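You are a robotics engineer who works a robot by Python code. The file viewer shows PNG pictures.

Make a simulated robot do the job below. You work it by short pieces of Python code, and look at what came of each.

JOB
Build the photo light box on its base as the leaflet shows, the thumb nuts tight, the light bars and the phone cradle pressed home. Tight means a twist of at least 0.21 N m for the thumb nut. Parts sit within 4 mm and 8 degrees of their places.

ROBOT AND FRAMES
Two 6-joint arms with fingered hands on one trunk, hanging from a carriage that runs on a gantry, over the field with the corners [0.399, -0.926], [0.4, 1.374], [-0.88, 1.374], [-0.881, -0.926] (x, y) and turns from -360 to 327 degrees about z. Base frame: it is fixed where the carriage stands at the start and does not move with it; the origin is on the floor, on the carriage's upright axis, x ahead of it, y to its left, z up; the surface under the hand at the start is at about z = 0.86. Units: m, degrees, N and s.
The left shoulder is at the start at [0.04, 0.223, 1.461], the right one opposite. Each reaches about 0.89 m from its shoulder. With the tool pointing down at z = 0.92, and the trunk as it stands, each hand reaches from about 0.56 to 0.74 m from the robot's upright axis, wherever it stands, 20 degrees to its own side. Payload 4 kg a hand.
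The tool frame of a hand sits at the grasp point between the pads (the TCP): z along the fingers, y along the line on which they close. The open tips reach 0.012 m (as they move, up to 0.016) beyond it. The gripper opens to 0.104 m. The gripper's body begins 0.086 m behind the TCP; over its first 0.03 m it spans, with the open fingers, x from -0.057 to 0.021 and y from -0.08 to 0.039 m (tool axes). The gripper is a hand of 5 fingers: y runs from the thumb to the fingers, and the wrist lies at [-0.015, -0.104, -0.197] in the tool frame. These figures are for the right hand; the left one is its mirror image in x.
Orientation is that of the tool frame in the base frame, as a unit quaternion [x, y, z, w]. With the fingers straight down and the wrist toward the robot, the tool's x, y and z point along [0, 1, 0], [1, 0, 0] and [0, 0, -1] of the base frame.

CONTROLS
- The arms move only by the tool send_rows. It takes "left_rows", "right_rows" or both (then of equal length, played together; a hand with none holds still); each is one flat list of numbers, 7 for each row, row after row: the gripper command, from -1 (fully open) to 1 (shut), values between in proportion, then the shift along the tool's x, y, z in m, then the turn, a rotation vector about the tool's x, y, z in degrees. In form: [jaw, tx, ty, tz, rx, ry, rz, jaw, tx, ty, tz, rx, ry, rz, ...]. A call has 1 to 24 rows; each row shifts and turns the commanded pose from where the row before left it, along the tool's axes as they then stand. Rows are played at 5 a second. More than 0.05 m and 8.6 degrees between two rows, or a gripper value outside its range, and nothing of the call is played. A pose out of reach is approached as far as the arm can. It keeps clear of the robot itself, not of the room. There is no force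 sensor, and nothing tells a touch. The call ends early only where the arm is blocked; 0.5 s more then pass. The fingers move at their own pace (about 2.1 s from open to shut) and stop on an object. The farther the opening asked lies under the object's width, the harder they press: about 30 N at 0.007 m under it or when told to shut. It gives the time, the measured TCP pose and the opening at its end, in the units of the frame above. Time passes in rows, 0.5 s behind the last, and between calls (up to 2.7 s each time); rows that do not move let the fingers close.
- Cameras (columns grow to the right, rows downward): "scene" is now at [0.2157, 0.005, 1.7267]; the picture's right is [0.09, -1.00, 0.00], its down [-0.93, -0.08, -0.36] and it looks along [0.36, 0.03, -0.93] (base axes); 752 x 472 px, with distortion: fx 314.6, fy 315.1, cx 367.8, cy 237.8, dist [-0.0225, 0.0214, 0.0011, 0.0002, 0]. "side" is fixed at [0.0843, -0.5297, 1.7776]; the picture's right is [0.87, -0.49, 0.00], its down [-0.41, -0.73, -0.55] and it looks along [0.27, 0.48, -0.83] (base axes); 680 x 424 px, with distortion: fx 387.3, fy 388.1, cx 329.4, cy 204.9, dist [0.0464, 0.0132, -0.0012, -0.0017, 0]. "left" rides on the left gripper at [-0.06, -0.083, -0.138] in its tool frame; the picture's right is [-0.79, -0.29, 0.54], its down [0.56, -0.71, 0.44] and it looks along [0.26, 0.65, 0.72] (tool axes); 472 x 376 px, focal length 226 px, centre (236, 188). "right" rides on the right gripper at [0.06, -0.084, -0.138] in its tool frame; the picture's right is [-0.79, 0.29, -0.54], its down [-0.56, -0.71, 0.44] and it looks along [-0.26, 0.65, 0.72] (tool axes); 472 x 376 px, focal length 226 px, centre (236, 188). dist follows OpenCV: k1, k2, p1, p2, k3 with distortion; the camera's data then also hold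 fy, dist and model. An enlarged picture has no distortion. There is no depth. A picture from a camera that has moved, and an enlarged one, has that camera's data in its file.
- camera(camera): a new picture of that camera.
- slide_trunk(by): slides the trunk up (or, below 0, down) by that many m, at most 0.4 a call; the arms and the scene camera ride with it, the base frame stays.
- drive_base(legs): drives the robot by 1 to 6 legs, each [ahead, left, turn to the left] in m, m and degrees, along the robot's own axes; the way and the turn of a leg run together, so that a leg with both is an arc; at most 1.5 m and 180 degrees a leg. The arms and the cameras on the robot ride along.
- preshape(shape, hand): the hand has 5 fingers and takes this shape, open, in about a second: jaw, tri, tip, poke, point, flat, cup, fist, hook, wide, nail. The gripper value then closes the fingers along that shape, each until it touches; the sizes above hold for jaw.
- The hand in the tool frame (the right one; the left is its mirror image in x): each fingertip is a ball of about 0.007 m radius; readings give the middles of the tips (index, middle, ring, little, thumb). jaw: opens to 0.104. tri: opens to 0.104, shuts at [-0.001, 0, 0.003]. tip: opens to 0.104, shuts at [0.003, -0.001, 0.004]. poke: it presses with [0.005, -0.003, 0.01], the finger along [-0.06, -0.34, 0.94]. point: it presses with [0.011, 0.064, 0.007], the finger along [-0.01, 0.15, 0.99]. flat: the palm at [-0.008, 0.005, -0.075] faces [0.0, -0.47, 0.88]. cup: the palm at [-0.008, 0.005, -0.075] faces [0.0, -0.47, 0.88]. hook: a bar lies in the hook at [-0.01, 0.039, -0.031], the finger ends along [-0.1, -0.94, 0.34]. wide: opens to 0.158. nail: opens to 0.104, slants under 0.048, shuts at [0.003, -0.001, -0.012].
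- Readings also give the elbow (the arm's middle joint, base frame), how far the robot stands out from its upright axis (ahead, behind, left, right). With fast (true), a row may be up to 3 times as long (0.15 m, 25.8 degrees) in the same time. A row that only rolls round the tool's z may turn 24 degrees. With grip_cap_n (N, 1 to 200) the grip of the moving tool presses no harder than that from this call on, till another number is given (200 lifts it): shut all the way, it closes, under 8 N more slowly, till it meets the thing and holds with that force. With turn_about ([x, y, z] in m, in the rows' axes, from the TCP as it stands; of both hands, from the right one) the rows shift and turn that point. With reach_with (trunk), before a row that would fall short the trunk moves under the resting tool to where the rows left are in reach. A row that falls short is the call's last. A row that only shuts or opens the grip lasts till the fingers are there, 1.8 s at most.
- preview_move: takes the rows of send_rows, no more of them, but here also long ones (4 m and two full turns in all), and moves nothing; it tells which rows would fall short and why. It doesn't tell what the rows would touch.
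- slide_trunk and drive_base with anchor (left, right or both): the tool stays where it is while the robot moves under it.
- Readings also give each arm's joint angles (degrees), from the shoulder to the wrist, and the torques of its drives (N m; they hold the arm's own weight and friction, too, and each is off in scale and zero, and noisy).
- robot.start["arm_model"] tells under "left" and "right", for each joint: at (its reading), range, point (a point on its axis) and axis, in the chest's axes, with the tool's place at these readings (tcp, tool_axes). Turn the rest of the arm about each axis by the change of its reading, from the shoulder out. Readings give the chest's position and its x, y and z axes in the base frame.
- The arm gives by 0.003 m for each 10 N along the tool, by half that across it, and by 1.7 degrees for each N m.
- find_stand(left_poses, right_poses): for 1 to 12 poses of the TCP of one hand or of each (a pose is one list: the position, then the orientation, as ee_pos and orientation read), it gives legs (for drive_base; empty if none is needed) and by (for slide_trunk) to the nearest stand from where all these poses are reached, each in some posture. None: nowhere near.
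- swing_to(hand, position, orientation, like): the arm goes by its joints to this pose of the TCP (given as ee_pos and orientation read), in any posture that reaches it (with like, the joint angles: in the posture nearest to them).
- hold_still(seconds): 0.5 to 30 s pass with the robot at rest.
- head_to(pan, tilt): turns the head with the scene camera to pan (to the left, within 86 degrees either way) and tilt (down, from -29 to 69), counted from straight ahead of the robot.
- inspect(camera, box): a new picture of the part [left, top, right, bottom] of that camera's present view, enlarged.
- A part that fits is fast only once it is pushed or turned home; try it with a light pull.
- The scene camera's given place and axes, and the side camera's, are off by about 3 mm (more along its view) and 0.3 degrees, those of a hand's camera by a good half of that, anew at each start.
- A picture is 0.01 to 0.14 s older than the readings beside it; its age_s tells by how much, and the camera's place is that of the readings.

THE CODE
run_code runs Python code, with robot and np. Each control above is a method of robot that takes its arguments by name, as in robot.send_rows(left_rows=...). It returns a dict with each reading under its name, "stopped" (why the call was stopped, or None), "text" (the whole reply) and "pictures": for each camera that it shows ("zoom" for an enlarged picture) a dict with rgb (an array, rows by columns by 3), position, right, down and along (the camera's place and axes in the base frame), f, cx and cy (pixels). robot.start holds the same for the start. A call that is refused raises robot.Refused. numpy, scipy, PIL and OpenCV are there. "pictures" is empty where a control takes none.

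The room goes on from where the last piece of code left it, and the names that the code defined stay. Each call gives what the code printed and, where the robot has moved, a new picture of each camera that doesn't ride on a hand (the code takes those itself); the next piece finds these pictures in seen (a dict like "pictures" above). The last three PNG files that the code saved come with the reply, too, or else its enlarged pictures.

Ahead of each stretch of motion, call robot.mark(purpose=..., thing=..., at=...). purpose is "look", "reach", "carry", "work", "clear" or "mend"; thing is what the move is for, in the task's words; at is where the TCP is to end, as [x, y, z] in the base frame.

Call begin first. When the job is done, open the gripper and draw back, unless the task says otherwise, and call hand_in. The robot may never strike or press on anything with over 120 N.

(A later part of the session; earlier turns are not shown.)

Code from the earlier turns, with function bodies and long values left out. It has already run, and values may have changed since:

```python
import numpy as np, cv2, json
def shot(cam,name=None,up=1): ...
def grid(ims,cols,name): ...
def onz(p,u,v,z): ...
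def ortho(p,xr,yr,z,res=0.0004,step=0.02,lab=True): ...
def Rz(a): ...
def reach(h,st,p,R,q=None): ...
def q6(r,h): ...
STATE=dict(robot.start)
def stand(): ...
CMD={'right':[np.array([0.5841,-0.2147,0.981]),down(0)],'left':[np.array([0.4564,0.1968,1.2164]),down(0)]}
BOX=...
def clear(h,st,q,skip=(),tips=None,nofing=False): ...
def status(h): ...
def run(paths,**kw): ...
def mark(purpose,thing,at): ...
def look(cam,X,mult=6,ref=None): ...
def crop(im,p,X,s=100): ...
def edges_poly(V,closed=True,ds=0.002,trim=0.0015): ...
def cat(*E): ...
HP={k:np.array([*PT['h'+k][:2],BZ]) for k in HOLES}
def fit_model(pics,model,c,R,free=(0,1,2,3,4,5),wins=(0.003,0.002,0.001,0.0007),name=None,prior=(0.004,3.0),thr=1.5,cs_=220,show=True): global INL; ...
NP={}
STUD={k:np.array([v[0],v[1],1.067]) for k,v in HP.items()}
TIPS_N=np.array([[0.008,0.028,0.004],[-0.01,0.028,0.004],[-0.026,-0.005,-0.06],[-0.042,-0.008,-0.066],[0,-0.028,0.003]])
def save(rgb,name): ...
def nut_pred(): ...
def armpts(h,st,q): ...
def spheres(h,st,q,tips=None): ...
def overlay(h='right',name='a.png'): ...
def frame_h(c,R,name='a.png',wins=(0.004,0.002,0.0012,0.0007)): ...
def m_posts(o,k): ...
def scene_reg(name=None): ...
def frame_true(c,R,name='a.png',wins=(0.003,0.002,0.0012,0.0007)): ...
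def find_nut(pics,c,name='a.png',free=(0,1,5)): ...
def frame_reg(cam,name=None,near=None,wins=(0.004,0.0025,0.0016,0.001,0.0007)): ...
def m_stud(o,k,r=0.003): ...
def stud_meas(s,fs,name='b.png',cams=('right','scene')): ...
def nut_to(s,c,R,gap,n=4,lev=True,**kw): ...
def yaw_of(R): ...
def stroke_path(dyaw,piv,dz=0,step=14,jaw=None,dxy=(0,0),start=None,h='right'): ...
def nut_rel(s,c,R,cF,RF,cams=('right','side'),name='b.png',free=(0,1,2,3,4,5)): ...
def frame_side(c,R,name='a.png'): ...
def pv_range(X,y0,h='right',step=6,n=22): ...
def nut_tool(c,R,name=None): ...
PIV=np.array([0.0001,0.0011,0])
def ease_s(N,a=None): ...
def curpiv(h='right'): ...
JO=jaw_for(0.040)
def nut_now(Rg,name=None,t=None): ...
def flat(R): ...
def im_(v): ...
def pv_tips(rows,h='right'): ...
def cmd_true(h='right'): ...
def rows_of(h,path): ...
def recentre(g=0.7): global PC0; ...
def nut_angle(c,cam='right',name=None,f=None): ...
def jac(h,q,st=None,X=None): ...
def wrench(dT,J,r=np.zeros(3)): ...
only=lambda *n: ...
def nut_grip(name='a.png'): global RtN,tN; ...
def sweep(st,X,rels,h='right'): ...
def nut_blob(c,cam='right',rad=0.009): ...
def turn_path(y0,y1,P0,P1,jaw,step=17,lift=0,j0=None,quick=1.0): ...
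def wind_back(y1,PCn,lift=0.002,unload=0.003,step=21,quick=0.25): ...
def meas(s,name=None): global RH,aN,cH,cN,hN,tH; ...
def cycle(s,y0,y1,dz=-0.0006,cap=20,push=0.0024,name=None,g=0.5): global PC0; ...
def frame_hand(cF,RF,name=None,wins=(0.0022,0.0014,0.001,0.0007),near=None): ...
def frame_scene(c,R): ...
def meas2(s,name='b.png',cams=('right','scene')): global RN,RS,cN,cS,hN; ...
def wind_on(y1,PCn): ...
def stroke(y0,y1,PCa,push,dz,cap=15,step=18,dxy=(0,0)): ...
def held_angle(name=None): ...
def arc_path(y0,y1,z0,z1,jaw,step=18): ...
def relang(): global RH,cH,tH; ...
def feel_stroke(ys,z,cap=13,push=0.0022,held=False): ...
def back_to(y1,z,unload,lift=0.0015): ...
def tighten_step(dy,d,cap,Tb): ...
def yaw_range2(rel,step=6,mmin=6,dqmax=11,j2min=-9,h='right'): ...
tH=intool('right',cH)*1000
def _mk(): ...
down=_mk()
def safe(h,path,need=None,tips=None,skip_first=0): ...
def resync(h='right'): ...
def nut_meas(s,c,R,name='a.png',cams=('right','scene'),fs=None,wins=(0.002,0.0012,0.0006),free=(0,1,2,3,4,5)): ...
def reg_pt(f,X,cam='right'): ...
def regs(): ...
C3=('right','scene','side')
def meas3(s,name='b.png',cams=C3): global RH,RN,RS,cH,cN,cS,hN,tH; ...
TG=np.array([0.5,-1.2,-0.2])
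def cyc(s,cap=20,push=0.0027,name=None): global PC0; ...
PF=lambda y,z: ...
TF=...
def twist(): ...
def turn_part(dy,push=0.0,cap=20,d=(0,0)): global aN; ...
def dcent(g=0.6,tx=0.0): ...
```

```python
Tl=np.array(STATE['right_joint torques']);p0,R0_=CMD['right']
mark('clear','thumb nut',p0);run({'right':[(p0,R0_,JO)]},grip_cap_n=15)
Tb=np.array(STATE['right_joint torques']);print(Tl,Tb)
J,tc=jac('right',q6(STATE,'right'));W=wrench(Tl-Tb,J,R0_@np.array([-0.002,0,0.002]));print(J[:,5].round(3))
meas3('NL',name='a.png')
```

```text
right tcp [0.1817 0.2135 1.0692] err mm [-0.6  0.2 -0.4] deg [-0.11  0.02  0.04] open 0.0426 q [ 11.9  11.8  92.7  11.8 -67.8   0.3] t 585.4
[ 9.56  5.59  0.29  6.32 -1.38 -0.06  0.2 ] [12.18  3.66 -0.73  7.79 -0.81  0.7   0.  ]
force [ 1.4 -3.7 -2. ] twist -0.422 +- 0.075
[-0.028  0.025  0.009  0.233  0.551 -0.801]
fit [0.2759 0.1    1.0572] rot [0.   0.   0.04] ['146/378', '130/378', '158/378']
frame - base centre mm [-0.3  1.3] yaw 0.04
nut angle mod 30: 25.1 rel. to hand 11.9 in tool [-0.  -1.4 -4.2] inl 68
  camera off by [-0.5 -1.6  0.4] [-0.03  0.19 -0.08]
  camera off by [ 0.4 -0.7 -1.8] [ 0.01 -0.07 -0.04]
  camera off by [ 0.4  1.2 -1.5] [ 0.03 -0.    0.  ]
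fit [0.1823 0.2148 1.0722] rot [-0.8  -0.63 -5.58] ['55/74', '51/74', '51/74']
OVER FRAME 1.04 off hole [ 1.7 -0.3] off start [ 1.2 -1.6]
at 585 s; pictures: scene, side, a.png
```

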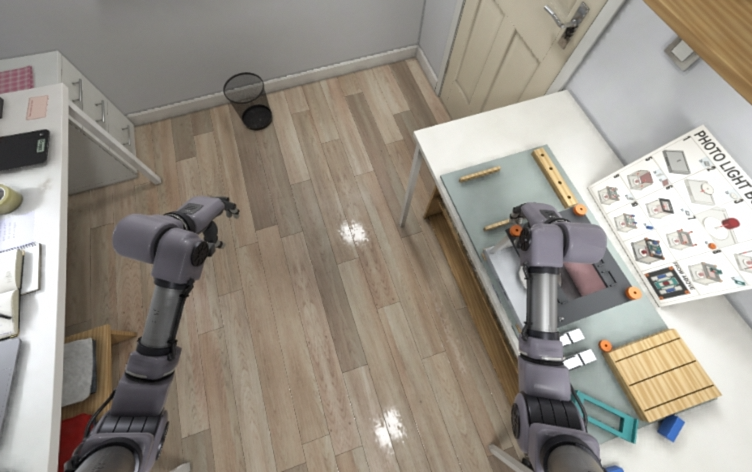

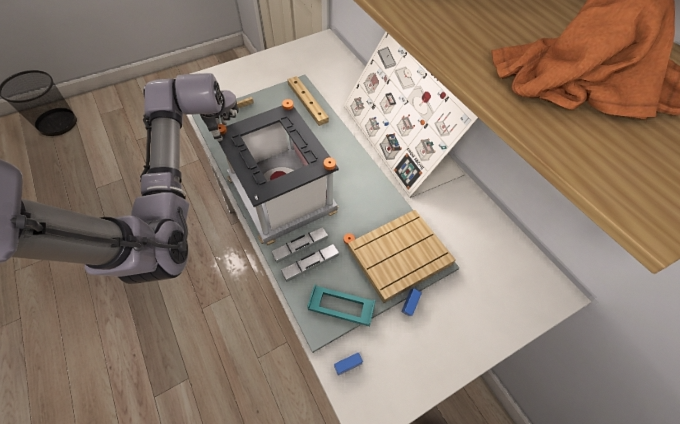

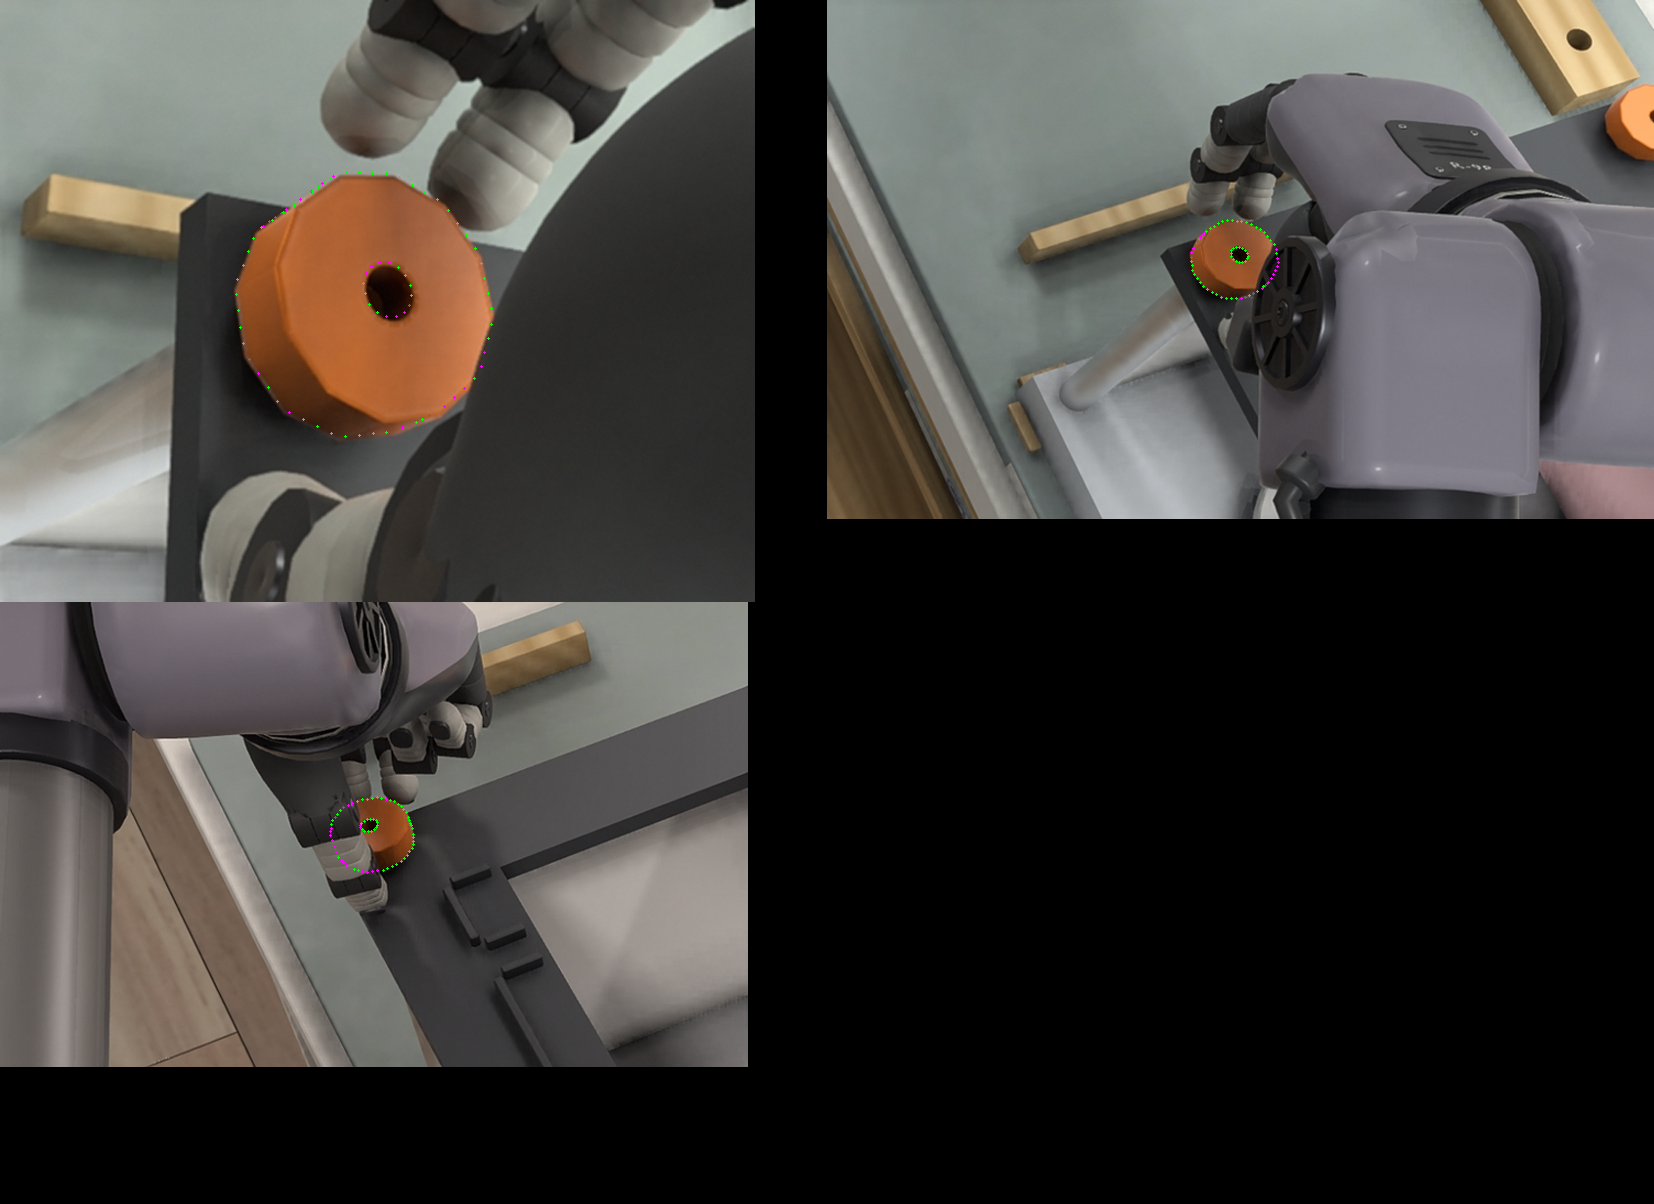

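```python
import inspect as _ins
print(status() if callable(status) else status)
names=['nut_pose','nut_blob','nut_angle','close_nut','nut_grip','stud_meas','nut_meas','nut_to','stroke_path','wind_back','meas3','cyc','feel_stroke','turn_part','relang','dcent','safe','check','plan','run','go','place','drive_to','fit_model','down','yaw_of','grip','nudge','reach','clear','sweep','pv_range','yaw_range2','stroke_clear','held_angle','wrench','jac','regs','reg_pt','frame_side','look','ortho','views','overlay']
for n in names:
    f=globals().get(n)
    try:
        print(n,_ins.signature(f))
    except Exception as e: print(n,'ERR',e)
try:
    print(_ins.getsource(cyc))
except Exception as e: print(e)
print(BOX)
print(HP,STUD,NP)
```

```text
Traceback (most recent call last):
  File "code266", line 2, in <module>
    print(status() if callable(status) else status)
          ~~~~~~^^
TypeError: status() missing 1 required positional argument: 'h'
at 585 s; pictures: none, as the robot has not moved
```

```python
import inspect as _ins
print(status('right'))
print(BOX)
print(HP,STUD,NP)
```

```text
right tcp [0.1817 0.2135 1.0692] err mm [-0.6  0.2 -0.4] deg [-0.11  0.02  0.04] open 0.0426 q [ 11.9  11.8  92.7  11.8 -67.8   0.3] t 585.4
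None
{'shelf': ([np.float64(0.4679115804089628), -0.6, np.float64(1.3741176607124996)], [0.9, 1.2, 1.43]), 'table': ([0.13, -0.58, 0.5], [0.75, 0.66, 0.876]), 'base': ([0.167, -0.031, 0.86], [0.387, 0.229, 0.8975]), 'postrack': ([0.492, 0.274, 0.86], [0.529, 0.51, 0.899]), 'rack': ([0.351, -0.316, 0.86], [0.561, -0.146, 0.9]), 'wall': ([0.76, -1.5, 0], [1.5, 1.5, 2.5]), 'leaf0': ([0.59, -0.095, 0.86], [0.76, 0.31, 0.909]), 'leaf1': ([0.616, -0.095, 0.86], [0.76, 0.31, 0.954]), 'leaf2': ([0.642, -0.095, 0.86], [0.76, 0.31, 0.999]), 'leaf3': ([0.6679999999999999, -0.095, 0.86], [0.76, 0.31, 1.044]), 'leaf4': ([0.694, -0.095, 0.86], [0.76, 0.31, 1.089]), 'leaf5': ([0.72, -0.095, 0.86], [0.76, 0.31, 1.134]), 'postNR': ([np.float64(0.17323038911958621), np.float64(-0.02413769387919592), 0.9], [np.float64(0.18923038911958623), np.float64(-0.008137693879195919), 1.069]), 'postFR': ([np.float64(0.3629826409591849), np.float64(-0.024330084360229265), 0.9], [np.float64(0.37898264095918494), np.float64(-0.008330084360229265), 1.069]), 'postNL': ([np.float64(0.17335688570992), np.float64(0.20563699697365878), 0.9], [np.float64(0.18935688570992001), np.float64(0.2216369969736588), 1.069]), 'postFL': ([np.float64(0.36296452900230025), np.float64(0.20538635044375417), 0.9], [np.float64(0.37896452900230027), np.float64(0.22138635044375418), 1.069]), 'w1': ([0.196, 0.211, 0.9], [0.356, 0.216, 1.047]), 'w2': ([0.196, -0.019, 0.9], [0.356, -0.014, 1.047]), 'pink': ([0.369, -0.002, 0.9], [0.374, 0.199, 1.047]), 'rails': ([0.2, 0.28, 0.86], [0.36, 0.5, 0.895]), 'top': ([0.167, -0.031, 1.049], [0.387, 0.229, 1.057]), 'box': ([0.17, -0.024, 0.9], [0.379, 0.221, 1.057]), 'mat': ([0.1, -0.36, 0.86], [0.57, 0.6, 0.874]), 'nutFL': ([0.355, 0.198, 1.057], [0.387, 0.229, 1.073]), 'nutFR': ([0.355, -0.033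, 1.057], [0.387, -0.001, 1.073])}
{'FL': array([0.371 , 0.2134, 0.899 ]), 'FR': array([ 0.371 , -0.0163,  0.899 ]), 'NL': array([0.1814, 0.2136, 0.899 ]), 'NR': array([ 0.1812, -0.0161,  0.899 ])} {'FL': array([0.3711, 0.2141, 1.067 ]), 'FR': array([ 0.3717, -0.0161,  1.067 ]), 'NL': array([0.1813, 0.2161, 1.067 ]), 'NR': array([ 0.1804, -0.0162,  1.067 ])} {'A': (array([ 0.5924, -0.1452,  0.8759]), array([[ 0.9526, -0.3042,  0.    ],
       [ 0.3042,  0.9526,  0.    ],
       [ 0.    ,  0.    ,  1.    ]])), 'B': (array([0.2986, 0.2075, 1.0714]), array([[ 0.9811, -0.1936,  0.    ],
       [ 0.1936,  0.9811,  0.    ],
       [ 0.    ,  0.    ,  1.    ]])), 'C': (array([ 0.4714, -0.1294,  0.8883]), array([[ 0.9992, -0.04  ,  0.    ],
       [ 0.04  ,  0.9992,  0.    ],
       [ 0.    ,  0.    ,  1.    ]])), 'D': (array([ 0.3647, -0.1303,  0.8883]), array([[ 0.9952, -0.0978,  0.    ],
       [ 0.0978,  0.9952,  0.    ],
       [ 0.    ,  0.    ,  1.    ]]))}
at 585 s; pictures: none, as the robot has not moved
```

```python
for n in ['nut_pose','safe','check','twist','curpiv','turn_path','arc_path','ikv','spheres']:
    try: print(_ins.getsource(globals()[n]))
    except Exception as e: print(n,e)
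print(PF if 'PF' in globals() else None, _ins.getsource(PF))
print(TF if 'TF' in globals() else None, TG, PIV, JO, C3)
a=shot('scene');b=shot('side')
grid([cv2.resize(a['rgb'],None,fx=1.5,fy=1.5),cv2.resize(b['rgb'],None,fx=1.5,fy=1.5)],1,'a.png')
```

```text
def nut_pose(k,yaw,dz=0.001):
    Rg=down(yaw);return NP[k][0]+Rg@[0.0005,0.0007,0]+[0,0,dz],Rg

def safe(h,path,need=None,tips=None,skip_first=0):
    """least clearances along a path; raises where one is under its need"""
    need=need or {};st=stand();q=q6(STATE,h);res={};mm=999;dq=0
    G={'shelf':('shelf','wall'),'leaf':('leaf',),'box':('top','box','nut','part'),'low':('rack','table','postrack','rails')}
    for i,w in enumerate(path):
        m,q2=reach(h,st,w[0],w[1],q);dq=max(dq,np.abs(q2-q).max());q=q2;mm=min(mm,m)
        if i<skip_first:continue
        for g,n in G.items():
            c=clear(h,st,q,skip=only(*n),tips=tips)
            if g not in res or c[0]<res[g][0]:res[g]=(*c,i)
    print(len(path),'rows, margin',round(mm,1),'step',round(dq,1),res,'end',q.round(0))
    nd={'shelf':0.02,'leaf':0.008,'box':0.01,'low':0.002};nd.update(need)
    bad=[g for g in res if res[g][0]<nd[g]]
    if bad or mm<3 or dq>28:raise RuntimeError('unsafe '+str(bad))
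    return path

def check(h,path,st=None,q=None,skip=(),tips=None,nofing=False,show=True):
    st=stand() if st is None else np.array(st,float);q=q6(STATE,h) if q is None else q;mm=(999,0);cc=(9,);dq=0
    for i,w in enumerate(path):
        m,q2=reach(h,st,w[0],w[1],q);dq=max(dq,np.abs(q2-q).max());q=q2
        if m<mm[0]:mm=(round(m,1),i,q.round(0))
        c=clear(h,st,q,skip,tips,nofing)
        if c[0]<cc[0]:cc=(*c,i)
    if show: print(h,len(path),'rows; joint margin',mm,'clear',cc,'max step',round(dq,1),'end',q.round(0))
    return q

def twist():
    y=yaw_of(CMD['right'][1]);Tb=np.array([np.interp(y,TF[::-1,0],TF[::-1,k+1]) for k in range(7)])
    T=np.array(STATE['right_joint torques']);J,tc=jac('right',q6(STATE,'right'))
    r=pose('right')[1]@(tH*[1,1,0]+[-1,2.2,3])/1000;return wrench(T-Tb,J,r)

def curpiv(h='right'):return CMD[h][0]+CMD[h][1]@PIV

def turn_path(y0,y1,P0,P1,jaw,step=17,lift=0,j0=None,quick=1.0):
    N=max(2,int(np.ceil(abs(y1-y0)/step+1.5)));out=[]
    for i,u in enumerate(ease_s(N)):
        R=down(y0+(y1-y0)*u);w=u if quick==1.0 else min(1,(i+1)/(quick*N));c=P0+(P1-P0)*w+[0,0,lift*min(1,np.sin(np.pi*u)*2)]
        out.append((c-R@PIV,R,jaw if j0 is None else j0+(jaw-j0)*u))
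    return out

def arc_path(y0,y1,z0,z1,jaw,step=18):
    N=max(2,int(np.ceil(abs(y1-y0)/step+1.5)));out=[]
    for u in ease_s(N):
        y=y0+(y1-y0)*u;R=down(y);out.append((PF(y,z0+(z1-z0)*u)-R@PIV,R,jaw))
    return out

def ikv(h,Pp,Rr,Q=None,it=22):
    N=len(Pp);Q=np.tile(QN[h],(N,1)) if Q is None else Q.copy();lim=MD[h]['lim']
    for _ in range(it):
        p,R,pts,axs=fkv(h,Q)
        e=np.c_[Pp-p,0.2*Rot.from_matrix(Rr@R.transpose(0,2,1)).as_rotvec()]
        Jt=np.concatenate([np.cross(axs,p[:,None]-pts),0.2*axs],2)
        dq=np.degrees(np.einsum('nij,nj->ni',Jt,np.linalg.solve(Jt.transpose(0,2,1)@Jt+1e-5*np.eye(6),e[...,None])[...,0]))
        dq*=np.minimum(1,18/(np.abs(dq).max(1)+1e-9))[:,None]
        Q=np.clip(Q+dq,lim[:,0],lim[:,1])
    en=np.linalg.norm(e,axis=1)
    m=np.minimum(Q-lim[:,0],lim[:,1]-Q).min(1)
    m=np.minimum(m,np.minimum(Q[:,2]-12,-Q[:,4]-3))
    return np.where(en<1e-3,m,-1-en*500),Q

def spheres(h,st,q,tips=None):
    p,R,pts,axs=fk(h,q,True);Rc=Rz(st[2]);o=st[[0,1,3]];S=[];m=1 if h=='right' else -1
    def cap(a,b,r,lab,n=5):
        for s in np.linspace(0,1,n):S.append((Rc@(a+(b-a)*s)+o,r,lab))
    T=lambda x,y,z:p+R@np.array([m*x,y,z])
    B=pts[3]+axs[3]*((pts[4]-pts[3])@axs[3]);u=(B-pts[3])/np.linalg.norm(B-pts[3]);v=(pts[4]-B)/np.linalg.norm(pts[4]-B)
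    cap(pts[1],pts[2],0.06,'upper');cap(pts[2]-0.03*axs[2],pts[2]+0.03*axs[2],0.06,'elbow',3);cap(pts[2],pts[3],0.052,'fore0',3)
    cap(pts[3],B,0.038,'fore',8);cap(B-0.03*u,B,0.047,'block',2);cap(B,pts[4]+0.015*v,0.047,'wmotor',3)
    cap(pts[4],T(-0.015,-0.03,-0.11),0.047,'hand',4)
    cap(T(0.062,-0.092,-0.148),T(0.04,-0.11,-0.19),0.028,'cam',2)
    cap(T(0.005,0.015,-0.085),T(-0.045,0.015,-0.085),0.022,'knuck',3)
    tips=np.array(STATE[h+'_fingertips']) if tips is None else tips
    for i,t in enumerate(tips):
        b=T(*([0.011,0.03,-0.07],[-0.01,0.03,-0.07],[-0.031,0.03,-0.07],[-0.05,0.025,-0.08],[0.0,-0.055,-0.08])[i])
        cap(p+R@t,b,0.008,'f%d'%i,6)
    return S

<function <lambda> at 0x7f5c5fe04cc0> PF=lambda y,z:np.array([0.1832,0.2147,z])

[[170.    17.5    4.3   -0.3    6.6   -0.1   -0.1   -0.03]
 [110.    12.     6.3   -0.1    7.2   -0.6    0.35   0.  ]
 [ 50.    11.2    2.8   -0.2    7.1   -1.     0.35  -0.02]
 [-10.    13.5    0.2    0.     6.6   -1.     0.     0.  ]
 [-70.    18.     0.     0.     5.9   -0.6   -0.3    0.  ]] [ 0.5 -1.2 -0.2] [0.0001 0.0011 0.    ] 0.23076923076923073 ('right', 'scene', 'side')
at 585 s; pictures: a.png
```

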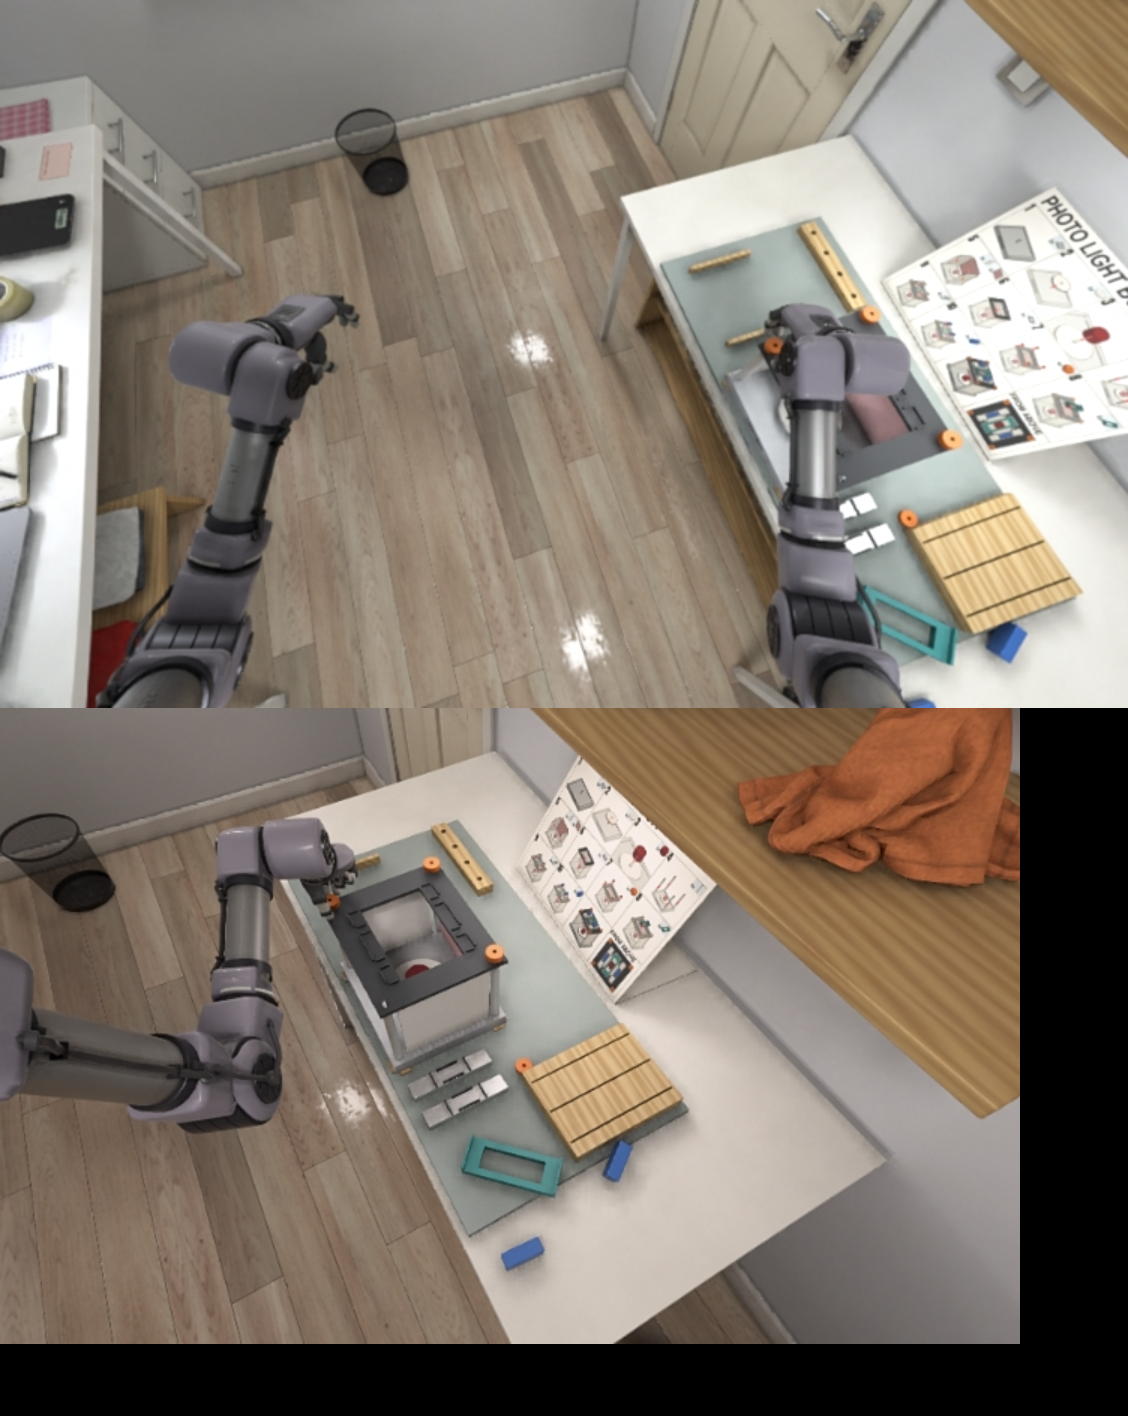

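```python
BOX['nutNL']=([0.166,0.198,1.057],[0.198,0.231,1.073])
st0=stand();print(st0,STATE['right_elbow'] if 'right_elbow' in STATE else [k for k in STATE])
st1=st0+[0,-0.2297,0,0]
T=[('nutD',NP['D'][0],16),('nutD',NP['D'][0],0),('NR',STUD['NR']+[0,0,0.02],67),('NR',STUD['NR']+[0,0,0.02],170),('cradle',[0.26,-0.27,0.885],44),('seatC',[0.276,0.1,1.068],90),('seatL',[0.276,0.166,1.068],90),('seatR',[0.276,0.034,1.068],90),('seatLhi',[0.276,0.166,1.13],90),
('bar1',[0.247,-0.08,0.885],90),('bar2',[0.247,-0.139,0.885],90),('blk1',[0.35,-0.345,0.885],30),('blk1',[0.35,-0.345,0.885],120),('blk2',[0.19,-0.42,0.88],90)]
for n,X,y in T:
    X=np.array(X,float);m,q=reach('right',st1,X,down(st1[2]))
    for u in np.linspace(st1[2],y,8):m,q=reach('right',st1,X,down(u),q)
    print(n,y,'rel',(Rz(st1[2]).T@(X-st1[[0,1,3]])).round(3),round(m),q.round(0),clear('right',st1,q,skip=only('shelf','wall')),clear('right',st1,q,skip=only('top','box','nut'),tips=TIPS_N,nofing=True),clear('right',st1,q,skip=only('rack'),tips=TIPS_N))
print({k:STATE[k] for k in STATE if 'stand' in k or 'out' in k or 'elbow' in k})
print(TIPS_N,STATE['right_fingertips'])
```

```text
[-0.3517 -0.1566 66.6908  1.5408] [-0.0254, -0.1434, 1.2204]
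nutD 16 rel [ 0.519 -0.557 -0.653] -6 [ 30.  18.  19. -18. -24.  60.] (0.292, 'shelf', 'wmotor') (0.04, 'top', 'cam') (0.008, 'rack', 'f1')
nutD 0 rel [ 0.519 -0.557 -0.653] -12 [ 32.  16.  17. -26. -33.  79.] (0.296, 'shelf', 'wmotor') (0.014, 'top', 'cam') (-0.0, 'rack', 'f1')
NR 67 rel [ 0.55  -0.342 -0.454] 35 [ 12.  12.  95.  12. -71.   1.] (0.267, 'shelf', 'wmotor') (0.093, 'top', 'knuck') (0.271, 'rack', 'f4')
NR 170 rel [ 0.55  -0.342 -0.454] 7 [  45.   17.   48.   47. -108. -108.] (0.151, 'shelf', 'wmotor') (0.093, 'top', 'knuck') (0.256, 'rack', 'f4')
cradle 44 rel [ 0.349 -0.516 -0.656] 50 [-15.  27.  74.  10. -26.  29.] (0.34, 'shelf', 'wmotor') (0.21, 'box', 'knuck') (0.056, 'rack', 'f1')
seatC 90 rel [ 0.695 -0.384 -0.473] -1 [ 56.  15.  22.  36. -52. -49.] (0.157, 'shelf', 'wmotor') (0.075, 'box', 'knuck') (0.275, 'rack', 'f4')
seatL 90 rel [ 0.756 -0.358 -0.473] -25 [ 60.  10.  17.  29. -48. -44.] (0.174, 'shelf', 'wmotor') (0.088, 'box', 'knuck') (0.315, 'rack', 'f4')
seatR 90 rel [ 0.634 -0.41  -0.473] 43 [ 35.  20.  58.  38. -64. -38.] (0.154, 'shelf', 'wmotor') (0.074, 'top', 'hand') (0.229, 'rack', 'f4')
seatLhi 90 rel [ 0.756 -0.358 -0.411] -14 [ 65.  11.  17.  28. -53. -43.] (0.142, 'shelf', 'wmotor') (0.138, 'nutFL', 'knuck') (0.356, 'rack', 'f4')
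bar1 90 rel [ 0.518 -0.429 -0.656] 39 [ 24.  21.  41.  56. -43. -61.] (0.303, 'shelf', 'block') (0.019, 'box', 'knuck') (0.088, 'rack', 'hand')
bar2 90 rel [ 0.464 -0.452 -0.656] 49 [ 11.  26.  56.  59. -45. -56.] (0.308, 'shelf', 'block') (0.078, 'box', 'knuck') (0.072, 'rack', 'knuck')
blk1 30 rel [ 0.316 -0.628 -0.656] 54 [-12.  34.  60.  15. -21.  40.] (0.296, 'shelf', 'wmotor') (0.279, 'top', 'cam') (-0.001, 'rack', 'f0')
blk1 120 rel [ 0.316 -0.628 -0.656] -47 [  22.   41.   17.   87.  -78. -120.] (0.215, 'shelf', 'block') (0.246, 'top', 'knuck') (0.067, 'rack', 'f4')
blk2 90 rel [ 0.183 -0.511 -0.661] 29 [-37.  47.  81. 106. -24. -77.] (0.326, 'shelf', 'fore0') (0.359, 'box', 'knuck') (0.138, 'rack', 'knuck')
{'left_elbow': [-0.6676, 0.0486, 1.2276], 'right_elbow': [-0.0254, -0.1434, 1.2204], 'stands out': [0.614, 0.094, 0.441, 0.406], "right joints allow a turn about the tool's z of": [150.0, -110.0], "left joints allow a turn about the tool's z of": [90.0, -110.0]}
[[ 0.008  0.028  0.004]
 [-0.01   0.028  0.004]
 [-0.026 -0.005 -0.06 ]
 [-0.042 -0.008 -0.066]
 [ 0.    -0.028  0.003]] [[0.0086, 0.0272, 0.0036], [-0.0104, 0.0284, 0.0046], [-0.0261, -0.0064, -0.0562], [-0.0417, -0.0101, -0.0615], [-0.0006, -0.0287, 0.0017]]
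at 585 s; pictures: none, as the robot has not moved
```

```python
ims=[]
for X in ([0.26,-0.27,0.885],[0.35,-0.345,0.885],[0.19,-0.42,0.88],[0.247,-0.11,0.885]):
    p=look('side',np.array(X),6);ims.append(p['rgb'])
grid(ims,2,'a.png')
ims=[]
for X in ([0.26,-0.27,0.885],[0.35,-0.345,0.885],[0.247,-0.11,0.885]):
    p=look('scene',np.array(X),6);ims.append(p['rgb'])
grid(ims,2,'b.png')
```

```text
at 585 s; pictures: a.png, b.png
```

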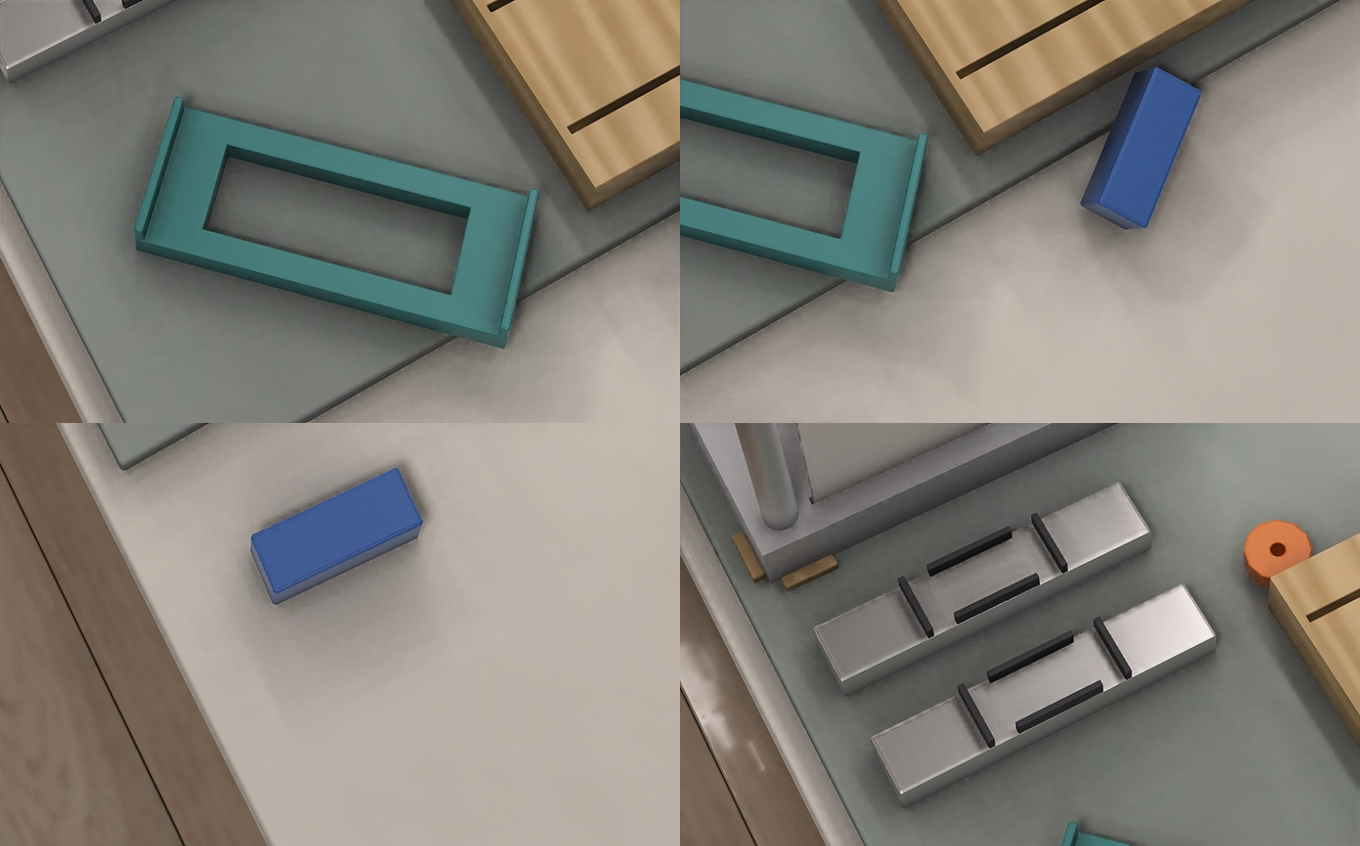

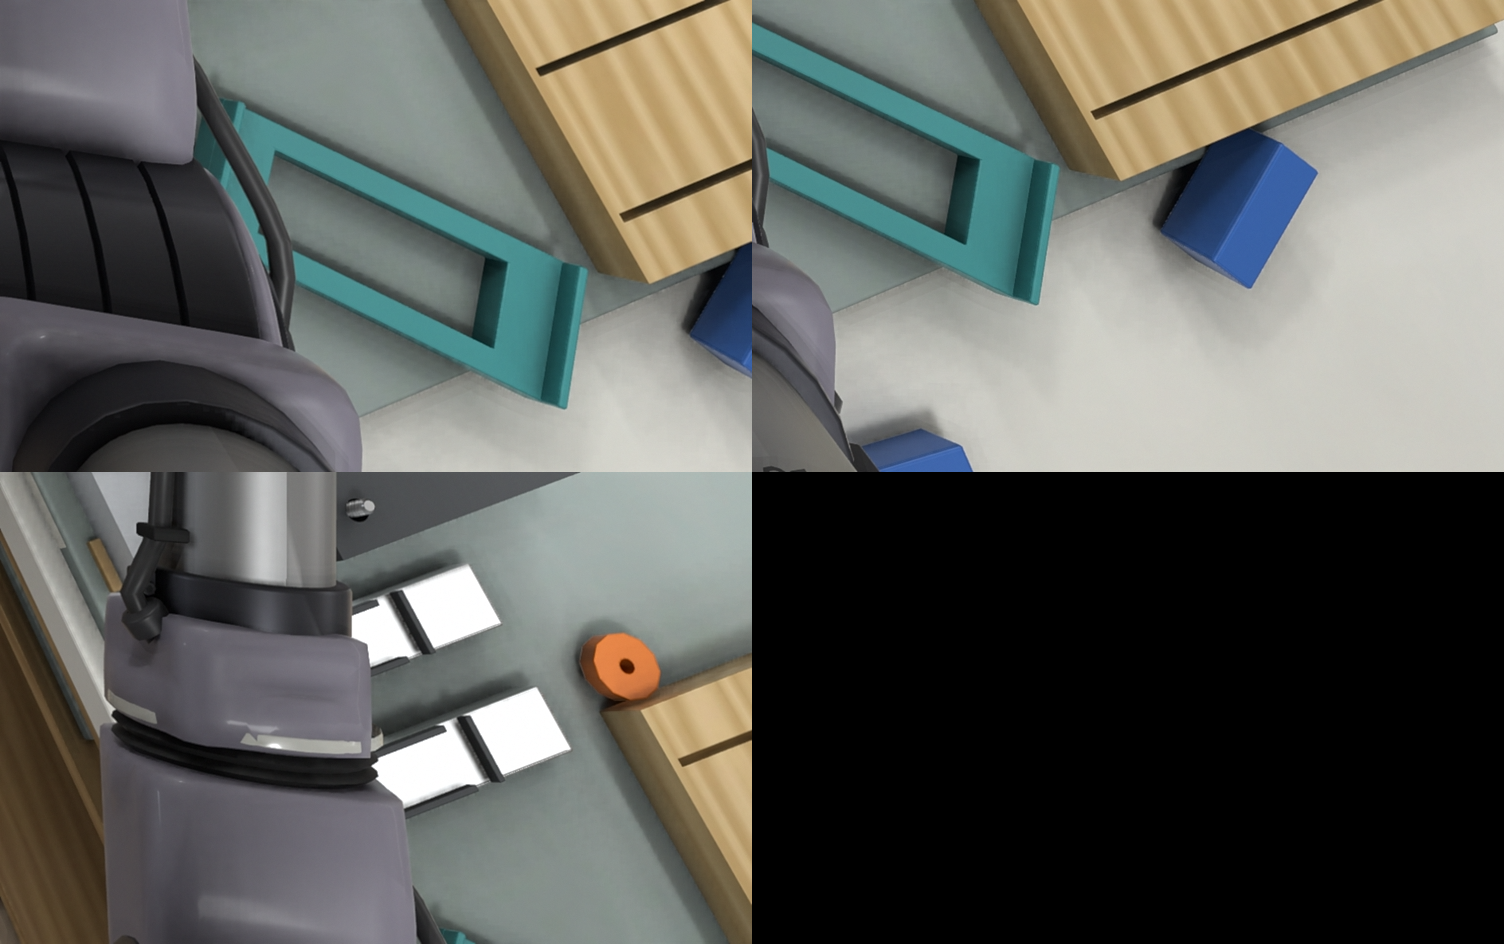

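```python
def box_edges(o,lo,hi,ds=0.002,skip_bottom=False,only_sil=False):
    lo=np.array(lo,float);hi=np.array(hi,float);E=[]
    vis=lambda ax,s:(o[ax]>hi[ax]) if s else (o[ax]<lo[ax])
    for ax in range(3):
        a,b=[i for i in range(3) if i!=ax]
        for sa in(0,1):
            for sb in(0,1):
                va,vb=vis(a,sa),vis(b,sb)
                if not(va or vb) or (only_sil and va and vb):continue
                if skip_bottom and ((a==2 and not sa) or (b==2 and not sb)):continue
                P0=np.zeros(3);P0[a]=(lo,hi)[sa][a];P0[b]=(lo,hi)[sb][b];P1=P0.copy();P0[ax]=lo[ax];P1[ax]=hi[ax]
                E.append(edges_poly([P0,P1],False,ds,0.002))
    return cat(*E)
def mk_box(L,W,H):return lambda o,k:box_edges(o,[-L/2,-W/2,-H],[L/2,W/2,0])
ps=look('side',np.array([0.19,-0.42,0.88]),6)
# block 2 top corners in the enlarged side picture
for z in(0.887,0.892):
    V=np.array([onz(ps,u,v-423,z) for u,v in((251,535),(398,468),(422,522),(275,593))]);print(z,V.round(4).tolist(),np.linalg.norm(V-np.roll(V,1,0),axis=1).round(4))
print(onz(ps,273,603-423,0.862))
ps1=look('side',np.array([0.35,-0.345,0.885]),6);pc1=look('scene',np.array([0.35,-0.345,0.885]),6)
def tri2(pa,ua,pb,ub):
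    A=[];B=[]
    for p,u in((pa,ua),(pb,ub)):
        d=onz(p,u[0],u[1],0.5)-p['position'];d/=np.linalg.norm(d);M=np.eye(3)-np.outer(d,d);A.append(M);B.append(M@p['position'])
    X=np.linalg.lstsq(np.vstack(A),np.concatenate(B),rcond=None)[0];return X,np.linalg.norm(np.vstack(A)@X-np.concatenate(B))
for ua,ub in(((1156-680,67),(1283-752,142)),((1200-680,89),(1318-752,172)),((1147-680,226),(1251-752,288)),((1100-680,203),(1213-752,260))):
    print(tri2(ps1,ua,pc1,ub))
grid([cv2.resize(crop(ps1,np.array([0.35,-0.345,0.885]),130) if False else ps1['rgb'][30:260,350:580],None,fx=3,fy=3,interpolation=cv2.INTER_CUBIC),cv2.resize(pc1['rgb'][90:320,370:600],None,fx=3,fy=3,interpolation=cv2.INTER_CUBIC),cv2.resize(ps['rgb'][10:240,220:450],None,fx=3,fy=3,interpolation=cv2.INTER_CUBIC)],2,'a.png')
```

```text
0.887 [[0.1792, -0.3764, 0.887], [0.2379, -0.3824, 0.887], [0.2357, -0.4027, 0.887], [0.177, -0.3977, 0.887]] [0.0214 0.059  0.0204 0.0589]
0.892 [[0.1786, -0.3773, 0.892], [0.237, -0.3833, 0.892], [0.2348, -0.4035, 0.892], [0.1765, -0.3984, 0.892]] [0.0212 0.0587 0.0203 0.0585]
[ 0.1773 -0.3966  0.862 ]
(array([ 0.4252, -0.3253,  0.9011]), np.float64(0.00012017997377401057))
(array([ 0.4359, -0.341 ,  0.8972]), np.float64(0.0012046810441154524))
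(array([ 0.3892, -0.3736,  0.8851]), np.float64(0.0008052186666889619))
(array([ 0.3771, -0.3579,  0.8895]), np.float64(0.000582009197851274))
at 585 s; pictures: a.png
```

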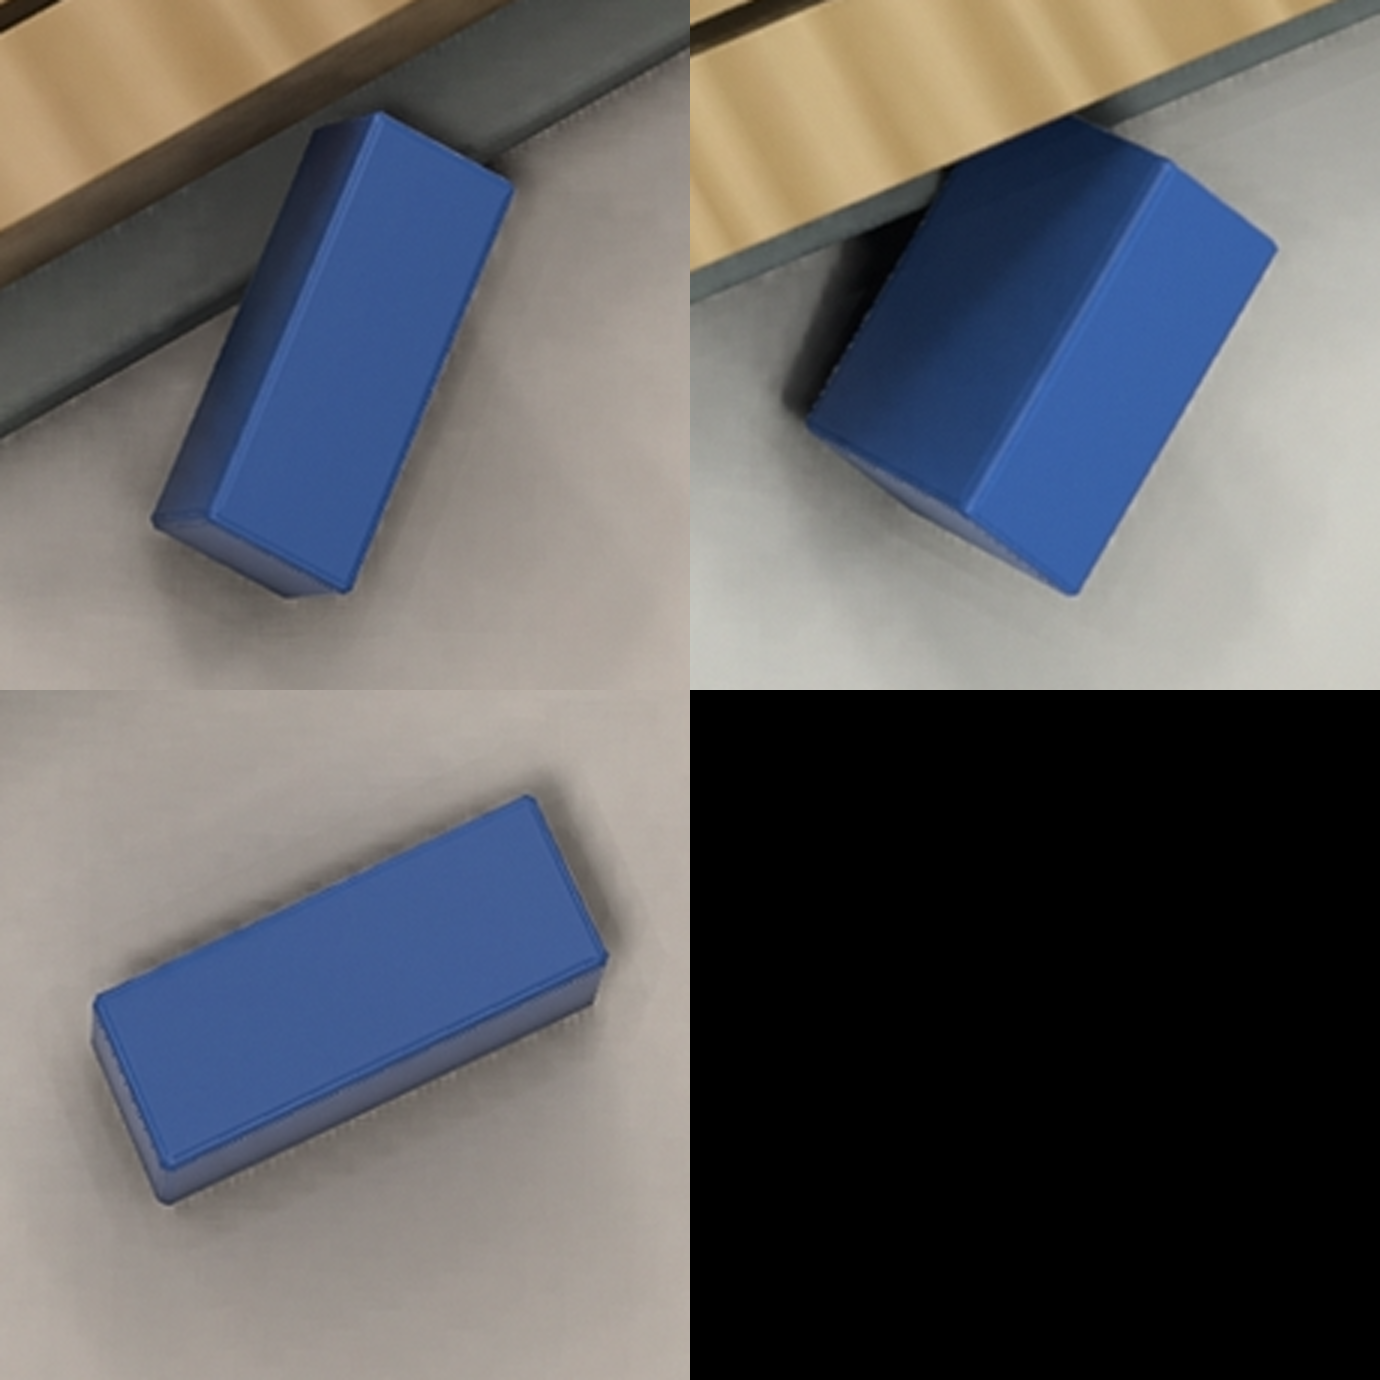

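```python
ex=np.array([0.4252+0.4359-0.3892-0.3771,-0.3253-0.341+0.3736+0.3579,0.9011+0.8972-0.8851-0.8895]);ex/=np.linalg.norm(ex)
ey=np.array([0.4252-0.4359+0.3771-0.3892,-0.3253+0.341-0.3579+0.3736,0.9011-0.8972+0.8895-0.8851]);ey-=ex*(ey@ex);ey/=np.linalg.norm(ey)
RK1=np.c_[ex,ey,np.cross(ex,ey)];cK1=np.array([0.4068,-0.3495,0.8932])
res=[]
for L in(0.059,0.060):
  for W in(0.020,0.021,0.022):
    for H in(0.022,0.024,0.026,0.028,0.030):
        c,R=fit_model([ps1,pc1],mk_box(L,W,H),cK1,RK1,wins=(0.002,0.0012,0.0006),prior=(0.003,4),show=False);res.append((INL,L,W,H,c,R))
res.sort(key=lambda r:-r[0]);print([r[:4] for r in res[:8]])
_,L,W,H,cK1,RK1=res[0]
cK1,RK1=fit_model([ps1,pc1],mk_box(L,W,H),cK1,RK1,wins=(0.001,0.0006),name='a.png')
print(RK1.round(3),[ (cK1+RK1@[sx*L/2,sy*W/2,-H]).round(4).tolist() for sx in(1,-1) for sy in(1,-1)])
```

```text
[(np.int64(221), 0.06, 0.021, 0.024), (np.int64(215), 0.06, 0.021, 0.026), (np.int64(204), 0.059, 0.021, 0.028), (np.int64(203), 0.06, 0.021, 0.03), (np.int64(199), 0.059, 0.021, 0.026), (np.int64(199), 0.06, 0.021, 0.028), (np.int64(195), 0.06, 0.02, 0.026), (np.int64(194), 0.059, 0.021, 0.024)]
fit [ 0.4065 -0.3498  0.8928] rot [17.19 -5.79 34.87] ['112/156', '108/156']
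[[ 0.817 -0.577 -0.006]
 [ 0.547  0.779 -0.307]
 [ 0.181  0.247  0.952]] [[0.4251, -0.3179, 0.878], [0.4372, -0.3342, 0.8728], [0.3761, -0.3507, 0.8671], [0.3882, -0.3671, 0.8619]]
at 585 s; pictures: a.png
```

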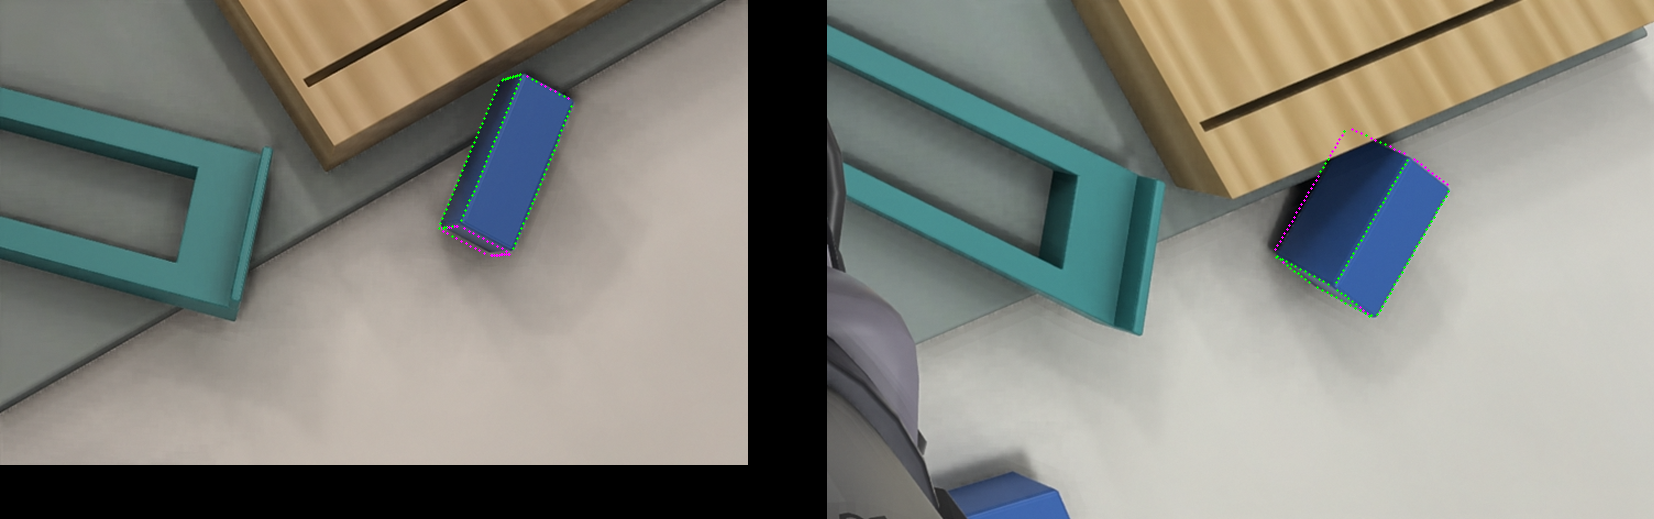

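```python
m_blk=mk_box(0.0595,0.0212,0.025)
cK2,RK2=fit_model([ps],m_blk,np.array([0.2075,-0.3898,0.887]),Rz(-5.8),free=(0,1,2,5),wins=(0.002,0.0012,0.0006),prior=(0.002,3))
pcs=look('side',np.array([0.26,-0.27,0.885]),6);pcc=look('scene',np.array([0.26,-0.27,0.885]),6)
print('window corners')
for ua,ub in(((228,146),(275,150)),((471,208),(507,261)),((451,294),(494,347))):print(tri2(pcs,ua,pcc,ub))
print('lip corners')
for ua,ub in(((538,191),(586,268)),((509,334),(567,408))):print(tri2(pcs,ua,pcc,ub))
print([onz(pcs,u,v,0.886).round(4).tolist() for u,v in((228,146),(471,208),(451,294),(204,229))])
print([onz(pcs,u,v,0.895).round(4).tolist() for u,v in((176,97),(538,191),(509,334),(136,231))])
pbs=look('side',np.array([0.247,-0.11,0.885]),6);pbc=look('scene',np.array([0.247,-0.11,0.885]),6)
for ua,ub in(((1119-680,483-423),(469,565-472)),((1150-680,531-423),(500,623-472)),((1185-680,585-423),(537,687-472)),((1216-680,635-423),(570,748-472))):print(tri2(pbs,ua,pbc,ub))
save(np.hstack([ortho(pbs,(0.16,0.34),(-0.17,-0.05),0.888,res=0.0002),ortho(pcs,(0.17,0.35),(-0.36,-0.18),0.886,res=0.0002)]),'a.png')
```

```text
fit [ 0.2077 -0.3894  0.884 ] rot [ 0.    0.   -5.32] ['128/153']
window corners
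(array([ 0.2345, -0.225 ,  0.8874]), np.float64(0.0006180761231559613))
(array([ 0.3062, -0.2943,  0.8873]), np.float64(0.0006688598702701417))
(array([ 0.2811, -0.3199,  0.8883]), np.float64(0.0006117445918702913))
lip corners
(array([ 0.3306, -0.3037,  0.8969]), np.float64(0.00046596986649282394))
(array([ 0.291 , -0.3453,  0.897 ]), np.float64(0.0004244625333235331))
[[0.2351, -0.2243, 0.886], [0.3069, -0.2937, 0.886], [0.282, -0.3191, 0.886], [0.2105, -0.2497, 0.886]]
[[0.2251, -0.199, 0.895], [0.3314, -0.3031, 0.895], [0.2912, -0.345, 0.895], [0.1856, -0.2403, 0.895]]
(array([ 0.3187, -0.0672,  0.8897]), np.float64(0.0010132359210178795))
(array([ 0.3191, -0.0947,  0.8885]), np.float64(0.0012795654482770705))
(array([ 0.3198, -0.1249,  0.8879]), np.float64(0.0009045120189487663))
(array([ 0.3193, -0.1525,  0.8882]), np.float64(0.0011027033700513223))
Traceback (most recent call last):
  File "code276", line 12, in <module>
    save(np.hstack([ortho(pbs,(0.16,0.34),(-0.17,-0.05),0.888,res=0.0002),ortho(pcs,(0.17,0.35),(-0.36,-0.18),0.886,res=0.0002)]),'a.png')
         ~~~~~~~~~^^^^^^^^^^^^^^^^^^^^^^^^^^^^^^^^^^^^^^^^^^^^^^^^^^^^^^^^^^^^^^^^^^^^^^^^^^^^^^^^^^^^^^^^^^^^^^^^^^^^^^^^^^^^^^^
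ValueError: all the input array dimensions except for the concatenation axis must match exactly, but along dimension 0, the array at index 0 has size 901 and the array at index 1 has size 900
at 585 s; pictures: 3525_zoom.png, 3527_zoom.png, 3529_zoom.png
```

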